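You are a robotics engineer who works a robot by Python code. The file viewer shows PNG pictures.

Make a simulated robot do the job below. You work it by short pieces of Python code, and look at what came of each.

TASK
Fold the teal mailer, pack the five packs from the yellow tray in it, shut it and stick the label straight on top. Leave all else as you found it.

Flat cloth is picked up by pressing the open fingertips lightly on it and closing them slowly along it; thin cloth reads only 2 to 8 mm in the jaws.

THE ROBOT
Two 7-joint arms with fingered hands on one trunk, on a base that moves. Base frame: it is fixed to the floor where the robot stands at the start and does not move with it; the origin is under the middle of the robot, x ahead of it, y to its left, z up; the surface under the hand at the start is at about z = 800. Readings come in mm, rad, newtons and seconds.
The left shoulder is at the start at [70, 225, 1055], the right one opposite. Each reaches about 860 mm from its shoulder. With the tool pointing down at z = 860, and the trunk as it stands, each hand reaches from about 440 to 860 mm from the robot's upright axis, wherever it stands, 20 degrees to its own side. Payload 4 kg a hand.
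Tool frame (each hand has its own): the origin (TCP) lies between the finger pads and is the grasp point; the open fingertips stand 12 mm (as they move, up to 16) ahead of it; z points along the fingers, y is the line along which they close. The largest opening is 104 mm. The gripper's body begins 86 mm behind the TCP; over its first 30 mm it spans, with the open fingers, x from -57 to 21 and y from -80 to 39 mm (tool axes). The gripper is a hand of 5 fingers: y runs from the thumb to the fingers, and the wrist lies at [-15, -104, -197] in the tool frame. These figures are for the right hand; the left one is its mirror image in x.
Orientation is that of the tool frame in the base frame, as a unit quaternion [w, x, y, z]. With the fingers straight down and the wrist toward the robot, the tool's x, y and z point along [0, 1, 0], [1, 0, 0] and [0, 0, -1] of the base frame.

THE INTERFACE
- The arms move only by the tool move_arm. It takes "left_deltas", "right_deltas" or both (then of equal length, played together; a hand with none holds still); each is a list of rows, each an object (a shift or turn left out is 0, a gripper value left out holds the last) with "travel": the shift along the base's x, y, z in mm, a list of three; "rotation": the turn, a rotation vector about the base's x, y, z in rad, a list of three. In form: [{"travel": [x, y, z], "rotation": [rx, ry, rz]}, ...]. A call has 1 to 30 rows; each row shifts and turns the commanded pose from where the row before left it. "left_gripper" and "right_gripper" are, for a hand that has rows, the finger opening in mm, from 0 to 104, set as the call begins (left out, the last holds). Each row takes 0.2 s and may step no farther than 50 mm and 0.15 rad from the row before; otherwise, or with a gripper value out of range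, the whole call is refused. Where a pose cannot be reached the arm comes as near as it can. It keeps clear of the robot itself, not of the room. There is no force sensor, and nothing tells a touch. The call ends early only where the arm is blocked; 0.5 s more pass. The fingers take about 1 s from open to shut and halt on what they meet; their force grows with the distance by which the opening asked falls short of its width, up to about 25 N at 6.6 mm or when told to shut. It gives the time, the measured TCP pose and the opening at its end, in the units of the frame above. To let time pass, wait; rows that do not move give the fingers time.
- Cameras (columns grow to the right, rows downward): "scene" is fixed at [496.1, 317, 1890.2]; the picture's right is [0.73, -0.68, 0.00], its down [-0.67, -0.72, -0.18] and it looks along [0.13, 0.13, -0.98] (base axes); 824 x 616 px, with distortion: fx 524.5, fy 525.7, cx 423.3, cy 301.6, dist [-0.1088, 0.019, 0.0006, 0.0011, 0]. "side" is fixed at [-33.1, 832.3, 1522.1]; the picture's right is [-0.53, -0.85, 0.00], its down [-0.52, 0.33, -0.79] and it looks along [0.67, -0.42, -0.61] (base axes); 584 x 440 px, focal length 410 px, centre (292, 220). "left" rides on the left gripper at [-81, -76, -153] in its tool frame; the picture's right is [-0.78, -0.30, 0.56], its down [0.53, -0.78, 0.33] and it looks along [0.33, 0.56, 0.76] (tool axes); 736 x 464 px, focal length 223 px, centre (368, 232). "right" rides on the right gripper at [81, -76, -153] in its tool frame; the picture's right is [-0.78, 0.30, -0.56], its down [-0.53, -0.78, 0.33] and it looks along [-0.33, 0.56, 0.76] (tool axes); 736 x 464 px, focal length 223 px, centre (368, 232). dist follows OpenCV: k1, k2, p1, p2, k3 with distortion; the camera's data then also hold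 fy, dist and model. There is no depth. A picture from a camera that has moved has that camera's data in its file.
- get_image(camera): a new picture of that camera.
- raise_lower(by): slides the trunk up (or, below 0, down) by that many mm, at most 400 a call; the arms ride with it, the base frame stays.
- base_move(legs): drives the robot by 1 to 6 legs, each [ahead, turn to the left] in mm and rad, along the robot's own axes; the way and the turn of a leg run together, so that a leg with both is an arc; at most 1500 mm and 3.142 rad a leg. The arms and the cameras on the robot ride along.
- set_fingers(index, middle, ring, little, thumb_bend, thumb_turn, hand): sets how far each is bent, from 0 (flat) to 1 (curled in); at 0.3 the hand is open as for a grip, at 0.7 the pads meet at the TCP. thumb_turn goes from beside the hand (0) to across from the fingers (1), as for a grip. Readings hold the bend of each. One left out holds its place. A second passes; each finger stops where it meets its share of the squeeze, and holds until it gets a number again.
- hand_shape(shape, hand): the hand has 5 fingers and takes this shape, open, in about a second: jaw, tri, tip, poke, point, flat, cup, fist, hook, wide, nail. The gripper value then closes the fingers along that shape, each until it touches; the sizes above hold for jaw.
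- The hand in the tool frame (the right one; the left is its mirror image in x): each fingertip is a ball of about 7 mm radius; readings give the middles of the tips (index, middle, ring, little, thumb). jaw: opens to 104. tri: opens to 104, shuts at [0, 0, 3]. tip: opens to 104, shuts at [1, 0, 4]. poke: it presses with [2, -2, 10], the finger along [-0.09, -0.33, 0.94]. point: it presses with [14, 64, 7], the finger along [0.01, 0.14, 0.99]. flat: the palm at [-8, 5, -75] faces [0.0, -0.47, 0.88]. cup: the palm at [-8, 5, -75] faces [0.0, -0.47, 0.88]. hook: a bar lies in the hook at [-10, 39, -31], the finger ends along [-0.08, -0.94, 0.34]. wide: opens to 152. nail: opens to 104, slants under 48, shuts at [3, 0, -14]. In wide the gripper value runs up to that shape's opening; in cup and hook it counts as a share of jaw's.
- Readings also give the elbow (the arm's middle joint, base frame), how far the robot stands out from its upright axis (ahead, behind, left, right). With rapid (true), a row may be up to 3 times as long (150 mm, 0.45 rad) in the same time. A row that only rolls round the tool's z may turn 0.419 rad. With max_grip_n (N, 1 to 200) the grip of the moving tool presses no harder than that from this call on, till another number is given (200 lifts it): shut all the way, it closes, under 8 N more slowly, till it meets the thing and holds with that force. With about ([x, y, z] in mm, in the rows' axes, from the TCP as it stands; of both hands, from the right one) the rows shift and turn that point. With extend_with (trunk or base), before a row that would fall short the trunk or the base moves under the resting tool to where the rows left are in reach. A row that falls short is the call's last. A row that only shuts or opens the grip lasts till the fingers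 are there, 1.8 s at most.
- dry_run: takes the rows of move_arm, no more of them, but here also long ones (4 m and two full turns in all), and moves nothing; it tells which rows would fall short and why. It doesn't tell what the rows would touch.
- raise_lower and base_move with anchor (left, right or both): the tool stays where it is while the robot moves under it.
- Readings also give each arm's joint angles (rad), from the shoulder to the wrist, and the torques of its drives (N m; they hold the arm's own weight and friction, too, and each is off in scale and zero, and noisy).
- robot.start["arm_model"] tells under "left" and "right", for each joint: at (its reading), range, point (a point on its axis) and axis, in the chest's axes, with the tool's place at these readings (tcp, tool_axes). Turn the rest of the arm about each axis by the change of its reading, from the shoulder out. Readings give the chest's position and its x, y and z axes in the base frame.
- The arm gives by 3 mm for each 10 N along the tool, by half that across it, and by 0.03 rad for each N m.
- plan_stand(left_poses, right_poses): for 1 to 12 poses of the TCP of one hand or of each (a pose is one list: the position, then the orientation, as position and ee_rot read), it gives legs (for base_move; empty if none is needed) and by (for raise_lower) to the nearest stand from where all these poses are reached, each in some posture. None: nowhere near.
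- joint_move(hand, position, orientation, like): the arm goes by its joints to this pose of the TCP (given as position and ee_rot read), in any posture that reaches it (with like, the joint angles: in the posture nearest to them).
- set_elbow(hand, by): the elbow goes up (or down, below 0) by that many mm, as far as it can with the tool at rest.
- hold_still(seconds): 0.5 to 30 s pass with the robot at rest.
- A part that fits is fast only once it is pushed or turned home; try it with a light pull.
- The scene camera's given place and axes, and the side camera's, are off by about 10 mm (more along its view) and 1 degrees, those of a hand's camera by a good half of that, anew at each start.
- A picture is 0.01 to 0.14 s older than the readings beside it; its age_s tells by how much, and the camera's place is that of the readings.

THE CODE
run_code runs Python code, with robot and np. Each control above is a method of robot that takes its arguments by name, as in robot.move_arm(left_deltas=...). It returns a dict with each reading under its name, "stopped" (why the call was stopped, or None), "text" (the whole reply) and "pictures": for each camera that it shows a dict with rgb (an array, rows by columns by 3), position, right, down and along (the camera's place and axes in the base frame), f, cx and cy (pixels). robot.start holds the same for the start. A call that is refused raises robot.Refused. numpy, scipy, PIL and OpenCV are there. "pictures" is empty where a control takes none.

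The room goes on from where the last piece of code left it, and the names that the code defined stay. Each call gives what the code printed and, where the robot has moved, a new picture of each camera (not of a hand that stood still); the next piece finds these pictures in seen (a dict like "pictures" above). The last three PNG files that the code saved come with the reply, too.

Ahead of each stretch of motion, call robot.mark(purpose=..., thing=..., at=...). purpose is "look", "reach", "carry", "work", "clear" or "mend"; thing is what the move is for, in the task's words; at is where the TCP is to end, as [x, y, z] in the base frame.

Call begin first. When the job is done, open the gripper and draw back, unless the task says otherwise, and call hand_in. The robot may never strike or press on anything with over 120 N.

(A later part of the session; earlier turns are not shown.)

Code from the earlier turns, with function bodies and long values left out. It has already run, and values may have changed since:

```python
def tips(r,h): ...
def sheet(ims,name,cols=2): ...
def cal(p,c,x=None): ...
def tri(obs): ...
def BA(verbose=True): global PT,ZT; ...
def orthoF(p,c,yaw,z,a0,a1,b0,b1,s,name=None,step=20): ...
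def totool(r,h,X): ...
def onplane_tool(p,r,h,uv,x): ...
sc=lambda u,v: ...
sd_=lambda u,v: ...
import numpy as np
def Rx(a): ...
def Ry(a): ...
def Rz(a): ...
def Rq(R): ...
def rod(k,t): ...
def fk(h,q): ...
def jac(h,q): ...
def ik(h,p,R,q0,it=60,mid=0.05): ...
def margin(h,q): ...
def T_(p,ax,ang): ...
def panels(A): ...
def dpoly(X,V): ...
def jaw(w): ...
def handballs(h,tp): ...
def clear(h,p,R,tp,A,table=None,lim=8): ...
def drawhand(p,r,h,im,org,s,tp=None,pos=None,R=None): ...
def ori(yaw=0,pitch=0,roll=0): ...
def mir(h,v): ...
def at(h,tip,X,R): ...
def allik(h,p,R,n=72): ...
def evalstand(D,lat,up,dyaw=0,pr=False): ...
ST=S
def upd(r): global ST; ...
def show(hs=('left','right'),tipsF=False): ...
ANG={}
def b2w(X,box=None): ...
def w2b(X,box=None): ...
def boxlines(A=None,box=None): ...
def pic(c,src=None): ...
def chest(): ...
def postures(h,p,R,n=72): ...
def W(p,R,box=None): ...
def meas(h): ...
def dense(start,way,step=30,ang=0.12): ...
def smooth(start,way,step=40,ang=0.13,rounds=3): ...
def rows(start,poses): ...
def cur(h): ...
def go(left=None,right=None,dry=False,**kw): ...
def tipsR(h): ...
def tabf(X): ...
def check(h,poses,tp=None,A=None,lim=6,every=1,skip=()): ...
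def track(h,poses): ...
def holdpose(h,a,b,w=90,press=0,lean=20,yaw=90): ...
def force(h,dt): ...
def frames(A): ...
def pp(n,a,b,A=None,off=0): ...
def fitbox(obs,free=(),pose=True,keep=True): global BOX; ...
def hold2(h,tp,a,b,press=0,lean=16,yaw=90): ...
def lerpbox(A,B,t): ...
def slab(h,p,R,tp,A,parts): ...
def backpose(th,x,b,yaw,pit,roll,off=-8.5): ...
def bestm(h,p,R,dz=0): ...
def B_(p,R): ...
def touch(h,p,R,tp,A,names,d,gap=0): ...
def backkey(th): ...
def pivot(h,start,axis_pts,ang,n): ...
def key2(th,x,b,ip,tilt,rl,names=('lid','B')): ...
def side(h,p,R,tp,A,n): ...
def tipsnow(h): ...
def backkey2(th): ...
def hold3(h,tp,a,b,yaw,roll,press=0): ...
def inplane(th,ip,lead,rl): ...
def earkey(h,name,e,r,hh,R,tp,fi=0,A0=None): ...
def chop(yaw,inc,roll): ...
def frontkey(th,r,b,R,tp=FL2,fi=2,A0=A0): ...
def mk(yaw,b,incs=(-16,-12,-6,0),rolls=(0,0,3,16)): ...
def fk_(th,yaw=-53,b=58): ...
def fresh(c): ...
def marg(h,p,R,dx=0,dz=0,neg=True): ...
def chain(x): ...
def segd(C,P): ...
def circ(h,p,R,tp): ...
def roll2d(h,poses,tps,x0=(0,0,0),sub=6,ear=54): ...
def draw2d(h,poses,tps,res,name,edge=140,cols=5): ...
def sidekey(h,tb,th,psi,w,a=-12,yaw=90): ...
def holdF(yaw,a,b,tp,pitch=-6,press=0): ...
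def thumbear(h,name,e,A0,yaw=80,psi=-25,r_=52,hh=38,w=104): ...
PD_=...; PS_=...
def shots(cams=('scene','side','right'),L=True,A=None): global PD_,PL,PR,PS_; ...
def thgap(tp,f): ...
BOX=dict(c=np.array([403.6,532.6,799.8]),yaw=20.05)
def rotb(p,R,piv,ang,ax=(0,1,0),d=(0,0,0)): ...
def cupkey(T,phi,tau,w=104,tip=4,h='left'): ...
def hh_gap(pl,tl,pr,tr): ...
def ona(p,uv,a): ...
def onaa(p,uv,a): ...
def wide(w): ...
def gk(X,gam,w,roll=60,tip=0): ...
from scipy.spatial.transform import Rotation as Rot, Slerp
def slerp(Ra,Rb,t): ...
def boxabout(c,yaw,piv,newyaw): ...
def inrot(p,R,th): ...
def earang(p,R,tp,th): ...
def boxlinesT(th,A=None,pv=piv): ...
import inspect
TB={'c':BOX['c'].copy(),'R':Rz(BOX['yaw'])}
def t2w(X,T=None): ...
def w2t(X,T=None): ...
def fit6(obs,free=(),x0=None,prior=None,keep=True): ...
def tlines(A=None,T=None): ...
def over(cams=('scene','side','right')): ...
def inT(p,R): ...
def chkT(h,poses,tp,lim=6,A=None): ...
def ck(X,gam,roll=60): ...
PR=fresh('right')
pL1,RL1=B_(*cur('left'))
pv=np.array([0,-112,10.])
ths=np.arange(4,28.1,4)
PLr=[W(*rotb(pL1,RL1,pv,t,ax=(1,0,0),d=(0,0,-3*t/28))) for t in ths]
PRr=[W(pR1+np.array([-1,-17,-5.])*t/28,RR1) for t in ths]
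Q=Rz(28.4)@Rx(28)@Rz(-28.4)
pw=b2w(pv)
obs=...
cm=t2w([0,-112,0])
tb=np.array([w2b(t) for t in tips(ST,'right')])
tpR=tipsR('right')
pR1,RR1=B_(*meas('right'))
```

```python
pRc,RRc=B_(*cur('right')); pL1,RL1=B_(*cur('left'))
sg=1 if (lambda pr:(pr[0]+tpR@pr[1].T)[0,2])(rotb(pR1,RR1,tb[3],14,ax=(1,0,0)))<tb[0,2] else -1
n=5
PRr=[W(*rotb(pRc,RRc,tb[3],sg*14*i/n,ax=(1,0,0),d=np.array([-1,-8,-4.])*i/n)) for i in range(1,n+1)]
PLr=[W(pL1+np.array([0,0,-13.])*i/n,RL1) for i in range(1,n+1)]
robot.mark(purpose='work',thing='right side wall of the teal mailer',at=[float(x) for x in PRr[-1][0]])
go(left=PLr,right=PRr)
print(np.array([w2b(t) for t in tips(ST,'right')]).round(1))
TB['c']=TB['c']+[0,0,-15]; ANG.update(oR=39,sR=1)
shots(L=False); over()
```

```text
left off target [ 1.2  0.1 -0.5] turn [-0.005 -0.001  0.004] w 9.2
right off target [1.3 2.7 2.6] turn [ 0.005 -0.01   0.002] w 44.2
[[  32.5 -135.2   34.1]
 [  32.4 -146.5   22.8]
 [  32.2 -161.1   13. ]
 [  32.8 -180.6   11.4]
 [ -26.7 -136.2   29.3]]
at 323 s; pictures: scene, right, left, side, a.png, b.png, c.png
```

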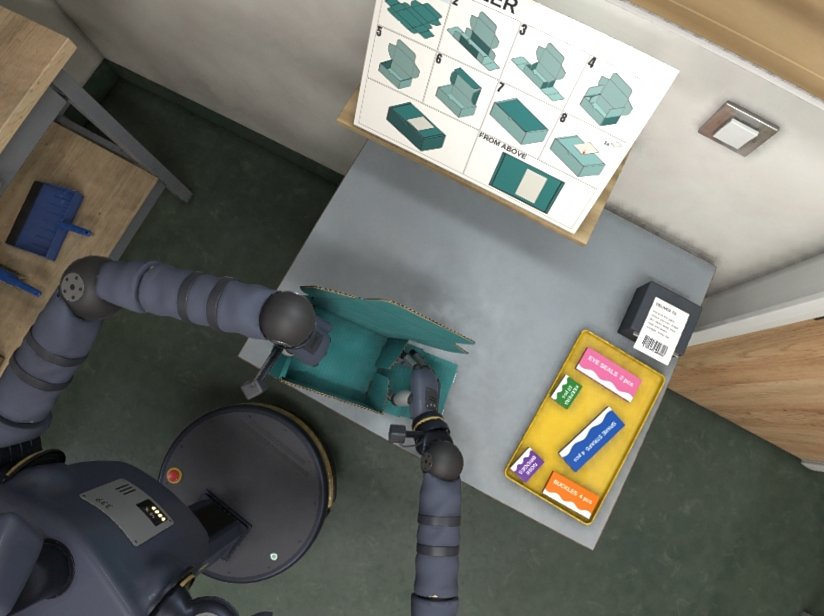

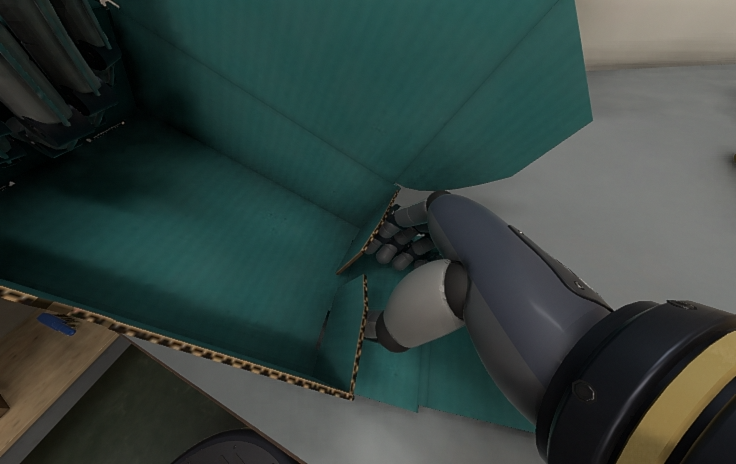

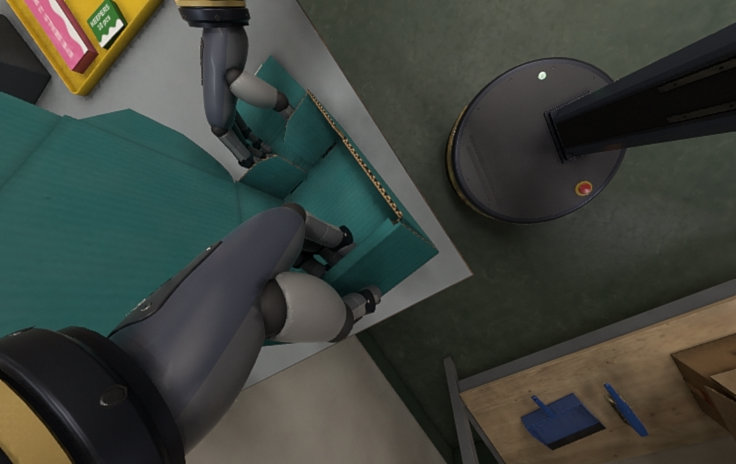

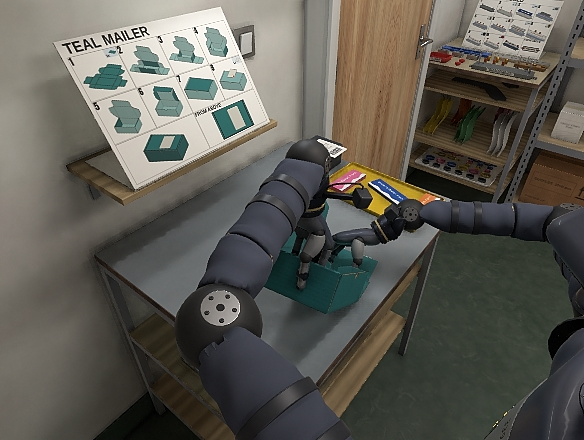

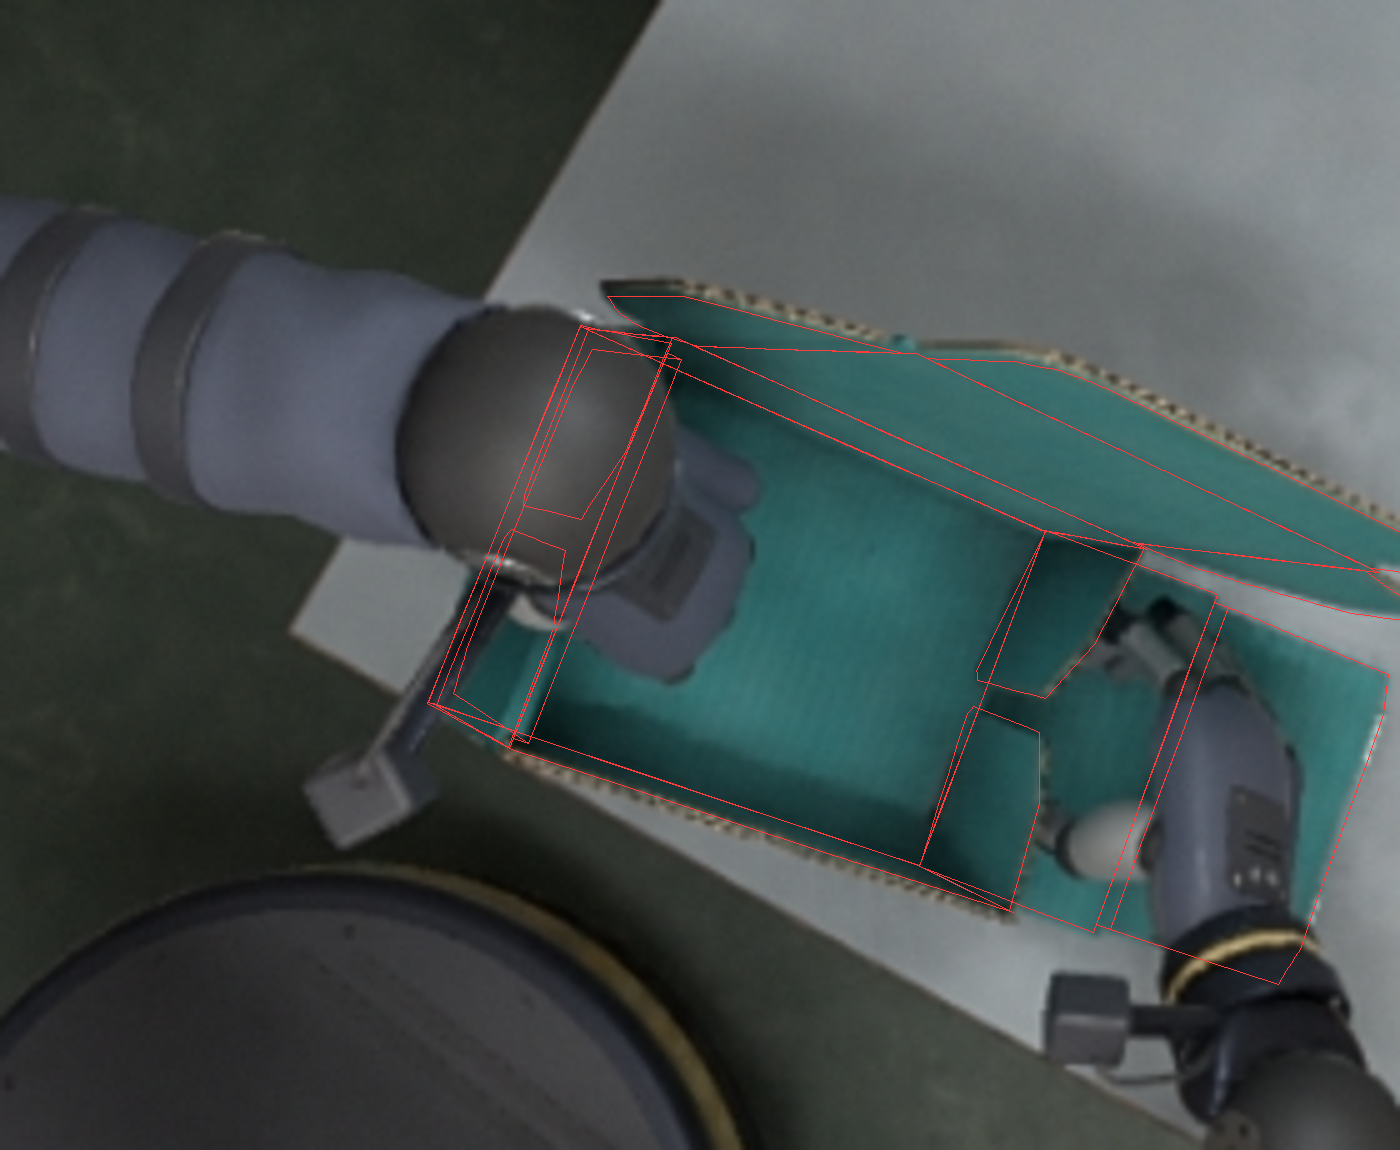

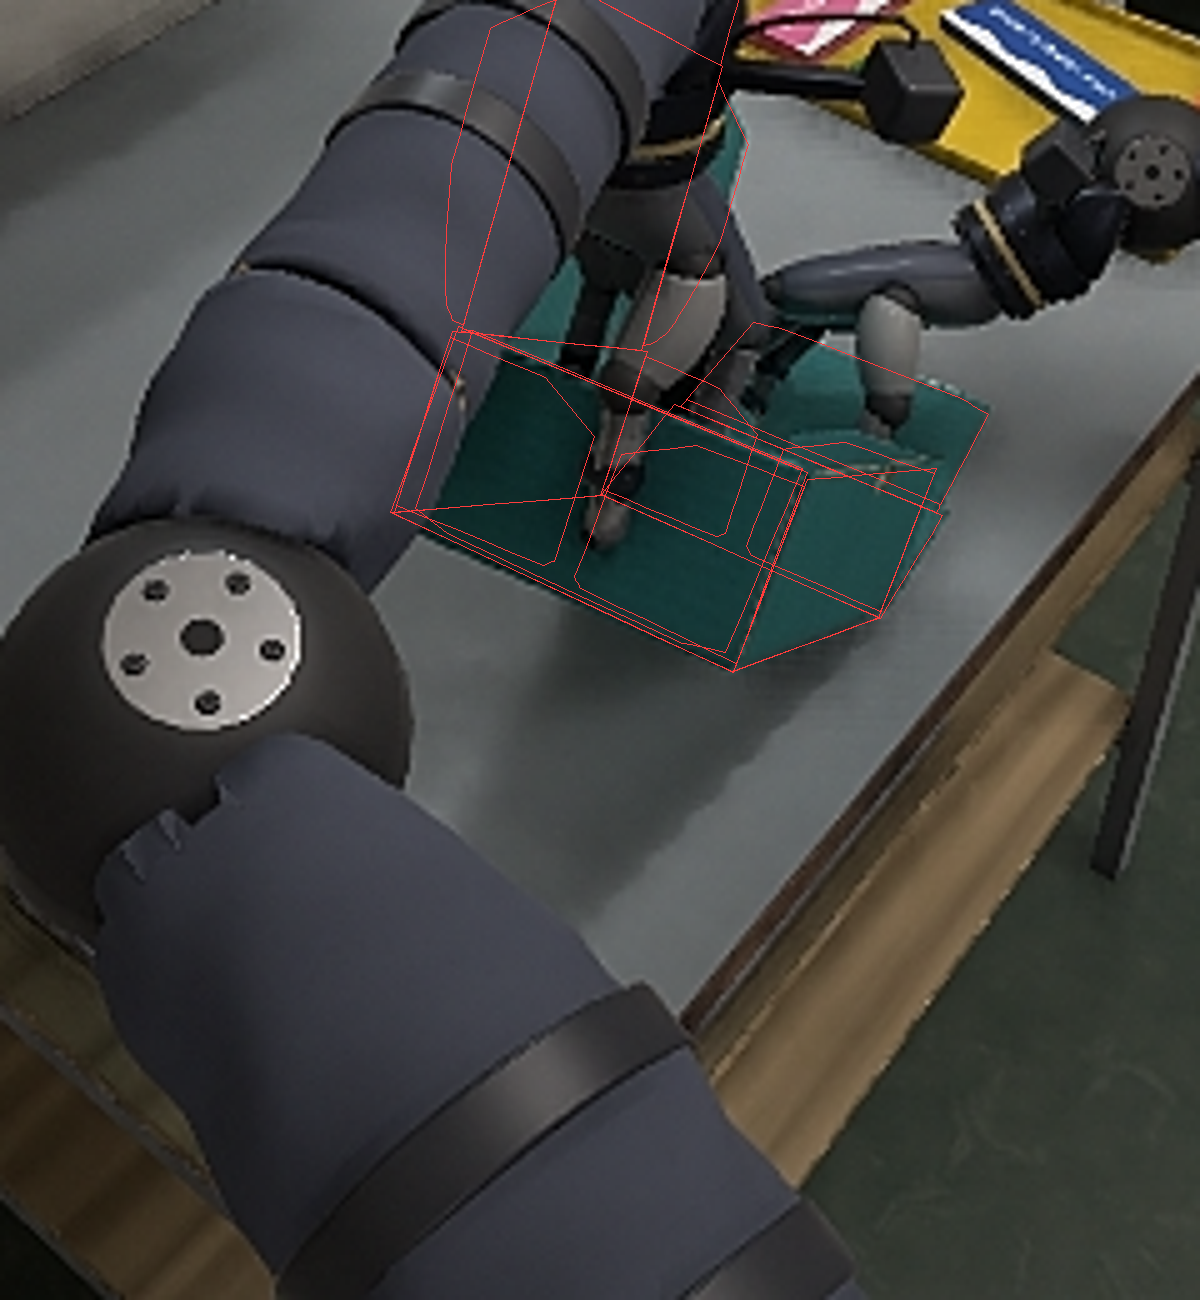

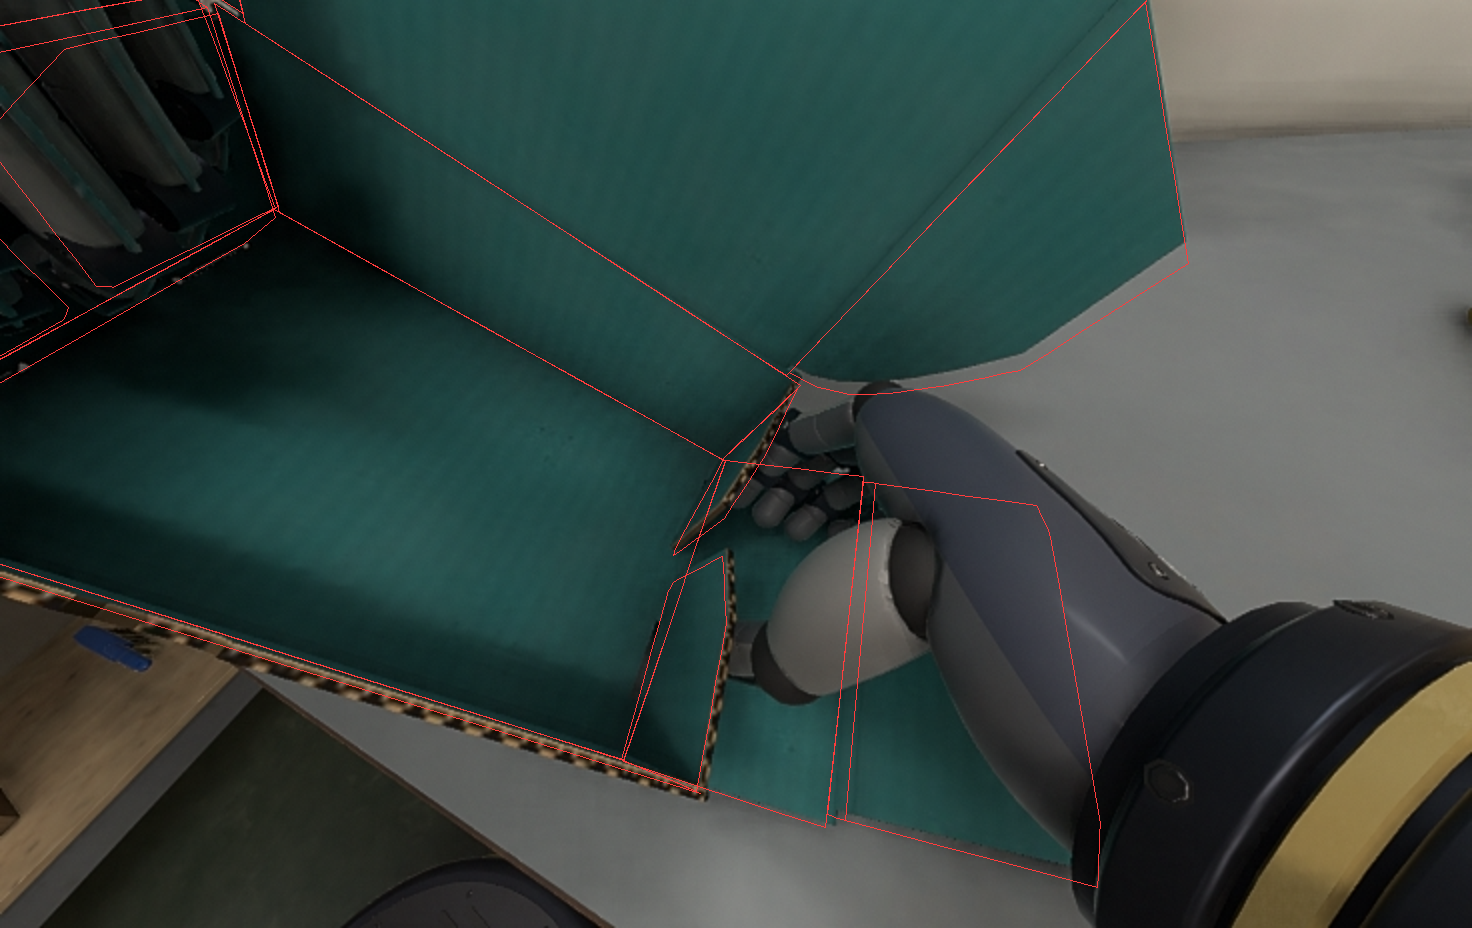

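```python
r=robot.hold_still(seconds=20); upd(r)
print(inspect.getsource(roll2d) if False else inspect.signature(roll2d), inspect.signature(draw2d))
KEYS=[(275,16,-32,62),(215,40,-28,62),(160,55,-25,62),(125,56,-25,62),(123,47,-37,62),(123,42,-59,62),(123,39,-73,62),(122,36,-83,32)]
B0=dict(BOX)
for yaw in (27.6,20,12):
    BOX['c']=boxabout(B0['c'],B0['yaw'],(0,-112),yaw); BOX['yaw']=yaw
    o=[]
    for tb_,th_,ps,w in KEYS:
        p,R=sidekey('right',tb_,th_,ps,w,a=-14); m,q,e=marg('right',*W(p,R)); o.append((round(float(m),2)))
    print(yaw,o)
BOX.update(B0)
for tb_,th_,ps,w in KEYS:
    p,R=sidekey('right',tb_,th_,ps,w,a=-14); m,q,e=marg('right',*W(p,R))
    print((p+jaw(w)@R.T)[[1,4]].round(0).tolist(),(p+R@np.array([-15,-104,-197])).round(0),None if q is None else q.round(2),clear('right',p,R,jaw(w),{k:0 for k in ANG},tabf,25)[:3])
print(ST['right_joint angles'])
```

```text
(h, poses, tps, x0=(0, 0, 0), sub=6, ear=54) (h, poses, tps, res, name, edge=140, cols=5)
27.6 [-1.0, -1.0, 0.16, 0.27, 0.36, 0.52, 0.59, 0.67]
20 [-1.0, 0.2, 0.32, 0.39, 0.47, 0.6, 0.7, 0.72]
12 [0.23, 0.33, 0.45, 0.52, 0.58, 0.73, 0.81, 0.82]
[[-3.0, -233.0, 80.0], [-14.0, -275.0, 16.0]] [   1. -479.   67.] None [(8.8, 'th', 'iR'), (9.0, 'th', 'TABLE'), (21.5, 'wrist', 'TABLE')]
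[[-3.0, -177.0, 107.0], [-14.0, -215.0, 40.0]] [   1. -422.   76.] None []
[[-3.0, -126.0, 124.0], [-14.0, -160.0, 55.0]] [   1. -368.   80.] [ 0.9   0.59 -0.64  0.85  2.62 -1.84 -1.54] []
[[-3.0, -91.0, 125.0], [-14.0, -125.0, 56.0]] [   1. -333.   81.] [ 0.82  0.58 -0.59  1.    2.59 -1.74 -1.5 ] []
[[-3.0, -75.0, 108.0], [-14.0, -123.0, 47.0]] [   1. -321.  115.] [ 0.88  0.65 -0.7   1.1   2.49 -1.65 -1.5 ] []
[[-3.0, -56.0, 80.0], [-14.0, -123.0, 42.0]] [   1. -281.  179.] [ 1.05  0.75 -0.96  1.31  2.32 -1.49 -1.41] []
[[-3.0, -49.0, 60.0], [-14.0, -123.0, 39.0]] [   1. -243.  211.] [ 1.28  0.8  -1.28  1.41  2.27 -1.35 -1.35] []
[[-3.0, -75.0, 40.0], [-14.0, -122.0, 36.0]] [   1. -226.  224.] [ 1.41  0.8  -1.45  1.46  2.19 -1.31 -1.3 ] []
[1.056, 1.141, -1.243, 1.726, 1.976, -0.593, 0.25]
at 343 s; pictures: scene, side
```

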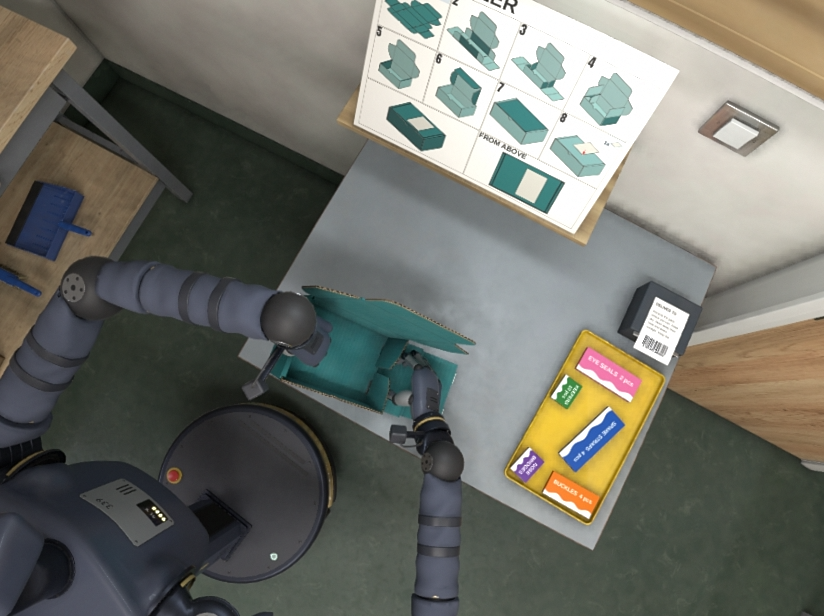

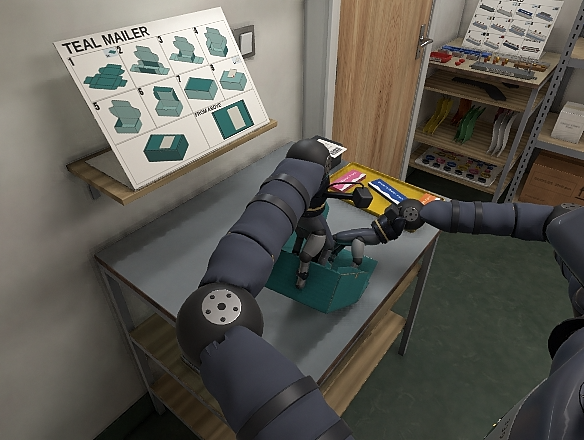

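```python
tu=np.array([np.cos(np.radians(19.69)),np.sin(np.radians(19.69)),0]); tv=np.array([tu[1],-tu[0],0]); NL=np.array([280,634.7,ZT])
def pq(X): d=np.asarray(X)-NL; return np.array([d@tu,d@tv,d[...,2]]).T
def PQ(p,q,h=0): return NL+p*tu+q*tv+[0,0,h]
pLm,RLm=meas('left'); prel=w2t(pLm); Rrel=TB['R'].T@RLm
print(prel.round(1), Rot.from_matrix(Rrel@ori(-90,0).T).as_rotvec(degrees=True).round(1), pq(t2w([0,-112,0])).round(1))
Rrel2=Rx(-3)@Rrel      # expect some of the give to come back
def boxpose(cmid,yaw,tilt):
    R=Rz(yaw)@Rx(tilt)
    if tilt>=0: c=cmid+R@np.array([0,112.,0])
    else: c=cmid+Rz(yaw)@np.array([0,224.,0])-R@np.array([0,112.,0])
    return {'c':c,'R':R}
cm0=np.r_[t2w([0,-112,0])[:2],ZT]; cm1=PQ(94,265)
N=16; Ts=[]; PLr=[]
for i in range(1,N+1):
    s=np.clip((i-1.5)/(N-1.5),0,1); s=s*s*(3-2*s)*0.5+0.5*s
    T=boxpose(cm0+(cm1-cm0)*s,27.6+(14-27.6)*s,40.3+(-6-40.3)*s); Ts.append(T)
    Rr=slerp(Rrel,Rrel2,min(1,2*s)); PLr.append((t2w(prel,T)+[0,0,1.5*min(1,4*s)],T['R']@Rr))
PLr[0]=cur('left')
track('left',PLr)
BOX['yaw']=14.; BOX['c']=cm1+Rz(14)@np.array([0,112.,0])
pRb,RRb=B_(*cur('right')); print(pRb.round(1))
def fk(fb,fh,psi,w=62,a=-3,yaw=90): return at('right',jaw(w)[1],(a,-fb,fh),ori(yaw,90+psi))
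E0=fk(292,88,-36,62,a=-12,yaw=68)
dirb=Rz(27.6-14)@np.array([0,-1.,0])
way=[(pRb+dirb*45+[0,0,14],RRb),(pRb+dirb*115+[-10,0,45],slerp(RRb,E0[1],0.4)),E0]
PRr=smooth(cur('right'),[W(*k) for k in way],step=22,ang=0.125); print(len(PRr))
track('right',PRr)
PRr+= [PRr[-1]]*(N-len(PRr))
def lowest(h,p,R,tp):
    Nn,X,r=handballs(h,tp); Y=p+X@R.T; z=Y[:,2]-r-ZT; i=np.argmin(z); return str(Nn[i]),round(float(z[i])),pq(Y[i])[:2].round(0).tolist()
for i in range(N):
    T=Ts[i]; tilt=np.degrees(np.arcsin(T['R'][2,1])); A=dict(ANG,oR=max(tilt,21),sR=4,iR=3,eFR=87,eBR=87); p,R=PRr[i]
    print(i,round(tilt),clear('right',w2t(p,T),T['R'].T@R,jaw(44 if i<2 else 62),A,None,15)[:3],lowest('right',p,R,jaw(62)))
```

```text
[-11.2 116.   34.2] [ 1.6 -0.3 -8.1] [113.9 267.2   2.9]
left end q [ 1.28  0.71 -1.31  1.68  1.9  -1.09 -0.87] least margin 0.23 elbow [143. 958. 994.]
[  28.2 -141.3   30.5]
12
Traceback (most recent call last):
  File "code159", line 27, in <module>
    track('right',PRr)
    ~~~~~^^^^^^^^^^^^^
TypeError: fk() missing 1 required positional argument: 'psi'
at 343 s; pictures: none, as the robot has not moved
```

```python
fingkey=fk
import gc, types, dis, linecache
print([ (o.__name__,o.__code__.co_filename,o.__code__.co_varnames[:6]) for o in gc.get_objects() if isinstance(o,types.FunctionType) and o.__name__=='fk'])
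users=[k for k,v in list(globals().items()) if isinstance(v,types.FunctionType) and 'fk' in v.__code__.co_names]; print(users)
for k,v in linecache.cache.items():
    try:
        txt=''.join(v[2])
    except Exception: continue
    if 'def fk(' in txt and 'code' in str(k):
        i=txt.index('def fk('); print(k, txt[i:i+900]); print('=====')
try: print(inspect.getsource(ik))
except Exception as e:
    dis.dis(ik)
```

```text
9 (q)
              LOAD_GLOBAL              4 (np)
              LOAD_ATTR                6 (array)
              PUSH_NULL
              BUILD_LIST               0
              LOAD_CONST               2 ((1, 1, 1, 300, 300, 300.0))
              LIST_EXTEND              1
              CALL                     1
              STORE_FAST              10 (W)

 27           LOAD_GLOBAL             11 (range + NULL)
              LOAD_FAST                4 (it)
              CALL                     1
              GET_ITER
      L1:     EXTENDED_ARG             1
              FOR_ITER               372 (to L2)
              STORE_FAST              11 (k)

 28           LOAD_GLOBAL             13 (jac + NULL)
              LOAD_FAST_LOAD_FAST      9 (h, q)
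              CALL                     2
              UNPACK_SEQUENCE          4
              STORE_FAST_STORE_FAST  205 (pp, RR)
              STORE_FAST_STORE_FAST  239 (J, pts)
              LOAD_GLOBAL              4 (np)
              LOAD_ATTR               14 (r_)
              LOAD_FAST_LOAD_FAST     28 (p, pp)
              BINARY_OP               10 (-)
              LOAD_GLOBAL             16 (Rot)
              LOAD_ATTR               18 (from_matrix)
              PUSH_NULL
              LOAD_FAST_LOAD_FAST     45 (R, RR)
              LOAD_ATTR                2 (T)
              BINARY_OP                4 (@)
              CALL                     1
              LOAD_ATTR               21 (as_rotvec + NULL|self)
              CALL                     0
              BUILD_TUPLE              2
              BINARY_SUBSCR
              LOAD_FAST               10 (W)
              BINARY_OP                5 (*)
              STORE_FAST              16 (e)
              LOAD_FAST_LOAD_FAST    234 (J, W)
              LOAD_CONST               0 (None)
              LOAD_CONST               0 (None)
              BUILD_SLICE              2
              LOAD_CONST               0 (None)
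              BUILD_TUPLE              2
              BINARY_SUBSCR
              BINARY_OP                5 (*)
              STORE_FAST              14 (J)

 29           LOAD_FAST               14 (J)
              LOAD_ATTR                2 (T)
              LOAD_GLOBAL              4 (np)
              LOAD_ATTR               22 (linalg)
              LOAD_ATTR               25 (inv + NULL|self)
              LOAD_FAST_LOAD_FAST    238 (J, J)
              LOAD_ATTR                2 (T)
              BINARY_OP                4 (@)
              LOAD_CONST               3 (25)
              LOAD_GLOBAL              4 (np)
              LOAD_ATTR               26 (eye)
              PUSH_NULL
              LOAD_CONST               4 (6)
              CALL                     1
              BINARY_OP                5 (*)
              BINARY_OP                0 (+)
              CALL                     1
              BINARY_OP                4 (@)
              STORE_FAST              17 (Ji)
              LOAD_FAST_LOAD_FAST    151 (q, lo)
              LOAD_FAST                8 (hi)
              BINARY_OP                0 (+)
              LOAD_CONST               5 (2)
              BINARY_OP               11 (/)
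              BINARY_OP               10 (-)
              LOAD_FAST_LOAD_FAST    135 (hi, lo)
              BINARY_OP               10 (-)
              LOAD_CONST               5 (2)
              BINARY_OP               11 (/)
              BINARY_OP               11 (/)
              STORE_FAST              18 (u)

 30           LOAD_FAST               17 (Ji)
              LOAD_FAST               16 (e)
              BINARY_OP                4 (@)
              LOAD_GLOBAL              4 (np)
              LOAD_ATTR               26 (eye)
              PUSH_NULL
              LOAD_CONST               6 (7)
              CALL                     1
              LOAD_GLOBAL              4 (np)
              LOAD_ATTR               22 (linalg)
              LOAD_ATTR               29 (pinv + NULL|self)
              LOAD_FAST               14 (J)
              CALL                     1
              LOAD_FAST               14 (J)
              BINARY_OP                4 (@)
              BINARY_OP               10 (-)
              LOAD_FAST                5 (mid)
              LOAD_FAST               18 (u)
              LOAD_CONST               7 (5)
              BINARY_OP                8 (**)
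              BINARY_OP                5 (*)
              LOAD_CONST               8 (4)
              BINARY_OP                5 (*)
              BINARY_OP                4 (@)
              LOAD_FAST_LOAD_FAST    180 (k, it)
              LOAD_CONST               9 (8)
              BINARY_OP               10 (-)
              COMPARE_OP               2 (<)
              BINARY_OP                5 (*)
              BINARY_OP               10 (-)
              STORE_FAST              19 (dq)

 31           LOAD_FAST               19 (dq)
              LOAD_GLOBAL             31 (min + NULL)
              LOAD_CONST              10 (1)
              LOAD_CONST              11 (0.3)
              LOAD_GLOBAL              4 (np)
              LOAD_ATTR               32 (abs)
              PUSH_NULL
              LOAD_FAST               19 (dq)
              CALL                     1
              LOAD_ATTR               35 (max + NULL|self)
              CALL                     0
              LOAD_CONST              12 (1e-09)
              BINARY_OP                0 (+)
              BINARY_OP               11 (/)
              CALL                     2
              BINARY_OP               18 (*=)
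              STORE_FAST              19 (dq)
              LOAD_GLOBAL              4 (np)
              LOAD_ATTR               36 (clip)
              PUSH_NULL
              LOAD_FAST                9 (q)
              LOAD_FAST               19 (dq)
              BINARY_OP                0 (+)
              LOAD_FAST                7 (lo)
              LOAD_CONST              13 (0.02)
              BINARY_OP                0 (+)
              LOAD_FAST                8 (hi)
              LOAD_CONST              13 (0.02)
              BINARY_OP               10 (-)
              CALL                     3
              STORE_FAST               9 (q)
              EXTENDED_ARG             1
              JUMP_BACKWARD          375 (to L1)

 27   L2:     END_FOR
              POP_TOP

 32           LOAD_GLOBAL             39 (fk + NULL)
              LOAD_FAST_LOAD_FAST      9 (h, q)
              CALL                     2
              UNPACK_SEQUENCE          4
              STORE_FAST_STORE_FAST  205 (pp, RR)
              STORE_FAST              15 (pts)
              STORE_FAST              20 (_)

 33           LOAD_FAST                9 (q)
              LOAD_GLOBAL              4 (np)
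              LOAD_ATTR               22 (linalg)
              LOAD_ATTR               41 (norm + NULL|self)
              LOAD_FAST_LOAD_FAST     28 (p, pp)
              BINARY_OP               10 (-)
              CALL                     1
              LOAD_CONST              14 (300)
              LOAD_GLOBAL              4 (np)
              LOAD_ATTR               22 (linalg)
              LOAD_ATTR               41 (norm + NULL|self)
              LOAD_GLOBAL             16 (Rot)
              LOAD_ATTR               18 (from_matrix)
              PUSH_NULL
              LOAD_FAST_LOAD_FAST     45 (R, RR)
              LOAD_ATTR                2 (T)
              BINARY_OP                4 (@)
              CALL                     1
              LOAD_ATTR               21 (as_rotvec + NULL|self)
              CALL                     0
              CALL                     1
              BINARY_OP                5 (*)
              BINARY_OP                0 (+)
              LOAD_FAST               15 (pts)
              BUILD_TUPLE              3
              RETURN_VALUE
at 343 s; pictures: none, as the robot has not moved
```

```python
print(users)
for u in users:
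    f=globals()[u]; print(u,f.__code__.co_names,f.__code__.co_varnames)
am=robot.start['arm_model']; print(type(am['right']), list(am['right'].keys()) if isinstance(am['right'],dict) else len(am['right']))
print(str(am['right'])[:1500])
import io, contextlib
s=io.StringIO()
with contextlib.redirect_stdout(s): dis.dis(jac)
print(' | '.join(' '.join(l.split()) for l in s.getvalue().splitlines() if l.strip())[:3000])
```

```text
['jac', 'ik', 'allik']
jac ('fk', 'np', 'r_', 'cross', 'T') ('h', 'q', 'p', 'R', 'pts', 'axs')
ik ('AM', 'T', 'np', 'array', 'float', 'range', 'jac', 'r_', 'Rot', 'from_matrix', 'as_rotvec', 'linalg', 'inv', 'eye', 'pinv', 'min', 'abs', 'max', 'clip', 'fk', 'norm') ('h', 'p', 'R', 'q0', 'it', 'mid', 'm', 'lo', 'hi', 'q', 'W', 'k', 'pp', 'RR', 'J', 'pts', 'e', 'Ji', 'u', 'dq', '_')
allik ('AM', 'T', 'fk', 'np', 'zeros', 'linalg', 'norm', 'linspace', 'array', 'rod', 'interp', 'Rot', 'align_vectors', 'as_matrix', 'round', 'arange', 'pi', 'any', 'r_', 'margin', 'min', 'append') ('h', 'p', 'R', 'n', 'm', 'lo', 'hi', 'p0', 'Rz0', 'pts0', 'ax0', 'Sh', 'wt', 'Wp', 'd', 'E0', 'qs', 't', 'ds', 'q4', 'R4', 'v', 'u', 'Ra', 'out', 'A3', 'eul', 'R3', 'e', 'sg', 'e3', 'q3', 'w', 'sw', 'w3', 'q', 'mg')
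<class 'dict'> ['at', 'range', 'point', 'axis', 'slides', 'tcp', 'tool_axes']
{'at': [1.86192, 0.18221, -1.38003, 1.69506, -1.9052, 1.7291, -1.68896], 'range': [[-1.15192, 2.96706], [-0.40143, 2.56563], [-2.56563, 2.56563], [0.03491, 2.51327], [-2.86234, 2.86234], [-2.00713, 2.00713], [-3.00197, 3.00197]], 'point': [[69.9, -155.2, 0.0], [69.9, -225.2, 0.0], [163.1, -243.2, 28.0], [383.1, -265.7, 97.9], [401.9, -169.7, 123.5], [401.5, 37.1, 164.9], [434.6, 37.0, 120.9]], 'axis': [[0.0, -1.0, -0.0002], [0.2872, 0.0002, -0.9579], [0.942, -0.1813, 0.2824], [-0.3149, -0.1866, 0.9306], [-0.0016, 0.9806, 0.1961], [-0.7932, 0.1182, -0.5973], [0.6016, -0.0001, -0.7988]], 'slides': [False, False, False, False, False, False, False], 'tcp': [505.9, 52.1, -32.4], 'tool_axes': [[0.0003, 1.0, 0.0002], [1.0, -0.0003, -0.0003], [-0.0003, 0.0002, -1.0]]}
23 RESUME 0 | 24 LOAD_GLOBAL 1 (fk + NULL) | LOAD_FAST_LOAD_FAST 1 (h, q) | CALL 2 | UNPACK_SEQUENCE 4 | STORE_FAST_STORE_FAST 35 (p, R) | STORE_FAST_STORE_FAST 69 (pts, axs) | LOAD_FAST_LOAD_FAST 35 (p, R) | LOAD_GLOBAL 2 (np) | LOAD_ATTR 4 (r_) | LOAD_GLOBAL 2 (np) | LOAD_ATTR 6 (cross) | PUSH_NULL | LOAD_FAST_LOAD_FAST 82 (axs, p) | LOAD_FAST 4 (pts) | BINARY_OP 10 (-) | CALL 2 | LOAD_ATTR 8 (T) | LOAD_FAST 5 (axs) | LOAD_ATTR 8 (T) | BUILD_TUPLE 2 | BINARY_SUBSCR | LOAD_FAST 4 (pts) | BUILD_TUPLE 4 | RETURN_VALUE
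at 343 s; pictures: none, as the robot has not moved
```

```python
def fk(h,q):
    m=robot.start['arm_model'][h]; pts=np.array(m['point'],float); axs=np.array(m['axis'],float); axs/=np.linalg.norm(axs,axis=1)[:,None]
    p=np.array(m['tcp'],float); R=np.array(m['tool_axes'],float).T; u,_,vt=np.linalg.svd(R); R=u@vt
    for i in range(7):
        Q=rod(axs[i],q[i]-m['at'][i]); o=pts[i].copy()
        pts[i+1:]=o+(pts[i+1:]-o)@Q.T; axs[i+1:]=axs[i+1:]@Q.T; p=o+Q@(p-o); R=Q@R
    return p,R,pts,axs
c_,Rc_=chest()
for h in ('left','right'):
    p,R,_,_=fk(h,ST[h+'_joint angles']); pm,Rm=meas(h); print((c_+Rc_@p-pm).round(1),Rot.from_matrix(Rc_@R@Rm.T).as_rotvec().round(3))
HELPERS={k:v for k,v in globals().items() if isinstance(v,types.FunctionType)}
print(sorted(HELPERS))
track('right',PRr)
PRr+= [PRr[-1]]*(N-len(PRr))
def lowest(h,p,R,tp):
    Nn,X,r=handballs(h,tp); Y=p+X@R.T; z=Y[:,2]-r-ZT; i=np.argmin(z); return str(Nn[i]),round(float(z[i])),pq(Y[i])[:2].round(0).tolist()
for i in range(N):
    T=Ts[i]; tilt=np.degrees(np.arcsin(T['R'][2,1])); A=dict(ANG,oR=max(tilt,21),sR=4,iR=3,eFR=87,eBR=87); p,R=PRr[i]
    print(i,round(tilt),clear('right',w2t(p,T),T['R'].T@R,jaw(44 if i<2 else 62),A,None,15)[:3],lowest('right',p,R,jaw(62)))
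```

```text
[ 1.8 -0.5 -1.5] [-0.     0.001 -0.   ]
[ 2.7  0.2 -0.2] [0.001 0.001 0.001]
['BA', 'B_', 'PQ', 'Rq', 'Rx', 'Ry', 'Rz', 'T_', 'W', 'add', 'allik', 'at', 'b2w', 'backkey', 'backkey2', 'backpose', 'bestm', 'boxabout', 'boxlines', 'boxlinesT', 'boxpose', 'cal', 'camR', 'chain', 'check', 'chest', 'chkT', 'chop', 'circ', 'ck', 'clear', 'crop', 'cupkey', 'cur', 'dense', 'dpoly', 'draw2d', 'drawhand', 'earang', 'earkey', 'evalstand', 'f', 'fingkey', 'fit6', 'fitbox', 'fk', 'fk_', 'force', 'frames', 'fresh', 'frontkey', 'gk', 'go', 'handballs', 'hh_gap', 'hold2', 'hold3', 'holdF', 'holdpose', 'ik', 'inT', 'inplane', 'inrot', 'jac', 'jaw', 'key2', 'least_squares', 'lerpbox', 'marg', 'margin', 'meas', 'minimize', 'mir', 'mk', 'ona', 'onaa', 'onplane_tool', 'onz', 'ori', 'ortho', 'orthoF', 'over', 'panels', 'pic', 'pivot', 'postures', 'pp', 'pq', 'proj', 'qR', 'ray', 'rod', 'roll2d', 'rotb', 'rows', 'sc', 'sd_', 'segd', 'sheet', 'shots', 'show', 'side', 'sidekey', 'slab', 'slerp', 'smooth', 't2w', 'tabf', 'thgap', 'thumbear', 'tips', 'tipsR', 'tipsnow', 'tlines', 'totool', 'touch', 'track', 'tri', 'upd', 'view', 'w2b', 'w2t', 'wide']
right end q [ 0.24  1.01 -0.08  1.28  2.58 -1.42 -1.56] least margin 0.25 elbow [149.   9. 896.]
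0 40 [(1.3, 'f0', 'eBR'), (5.5, 'th', 'eFR'), (6.7, 'f3', 'iR')] ('f2', 11, [163.0, 334.0])
1 39 [(12.7, 'f3', 'iR'), (14.5, 'f0', 'eBR')] ('f2', 19, [166.0, 354.0])
2 37 [(11.2, 'f1', 'dR')] ('f2', 32, [169.0, 372.0])
3 34 [(14.1, 'f1', 'dR')] ('th', 42, [88.0, 383.0])
4 31 [] ('th', 44, [87.0, 400.0])
5 28 [] ('th', 43, [84.0, 415.0])
6 24 [] ('th', 41, [77.0, 428.0])
7 20 [] ('th', 37, [69.0, 440.0])
8 16 [] ('th', 32, [60.0, 450.0])
9 12 [] ('th', 28, [51.0, 460.0])
10 8 [] ('th', 23, [42.0, 470.0])
11 5 [] ('th', 20, [33.0, 479.0])
12 1 [] ('th', 20, [33.0, 479.0])
13 -2 [] ('th', 20, [33.0, 479.0])
14 -4 [] ('th', 20, [33.0, 479.0])
15 -6 [] ('th', 20, [33.0, 479.0])
at 343 s; pictures: none, as the robot has not moved
```

```python
print(go(left=PLr,right=PRr,dry=True))
```

```text
every row is in reach
left fingertips at the last pose, as now bent (base frame): [[389.0, 625.0, 831.0], [404.0, 628.0, 834.0], [419.0, 631.0, 838.0], [434.0, 633.0, 849.0], [391.0, 645.0, 831.0]]
right fingertips at the last pose, as now bent (base frame): [[472.0, 238.0, 880.0], [489.0, 236.0, 880.0], [506.0, 232.0, 882.0], [519.0, 220.0, 891.0], [473.0, 203.0, 832.0]]
None
at 343 s; pictures: scene, side
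```

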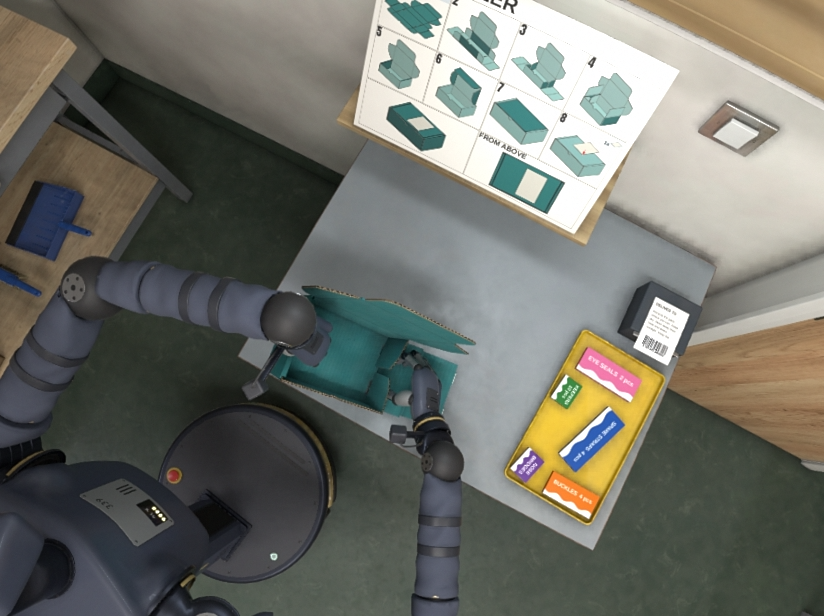

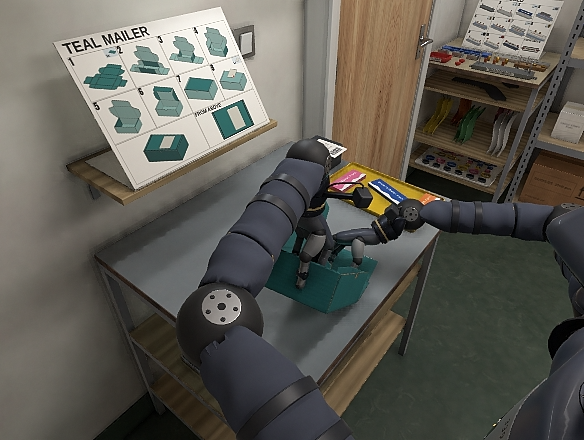

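```python
robot.mark(purpose='reach',thing='right side wall of the teal mailer',at=[float(x) for x in PRr[-1][0]])
go(left=PLr,right=PRr,right_gripper=62)
TB.update(Ts[-1]); ANG.update(oR=21,sR=4,iR=3,eFR=87,eBR=87)
print(np.array([w2b(t) for t in tips(ST,'right')]).round(1), ST['right_elbow'], ST['right_joint angles'])
shots(L=False); over()
```

```text
left off target [ 0.7 -0.  -1.2] turn [0.002 0.    0.   ] w 8.6
right off target [ 2.   1.7 -0.6] turn [-0.002 -0.003 -0.004] w 62.4
[[ -25.3 -284.6   86.5]
 [  -9.7 -291.    87. ]
 [   5.8 -300.1   91.4]
 [  14.9 -313.8   99.2]
 [ -37.1 -329.4   26.1]] [150.8, 8.7, 900.8] [0.262, 1.026, -0.133, 1.269, 2.611, -1.41, -1.585]
at 347 s; pictures: scene, right, left, side, a.png, b.png, c.png
```

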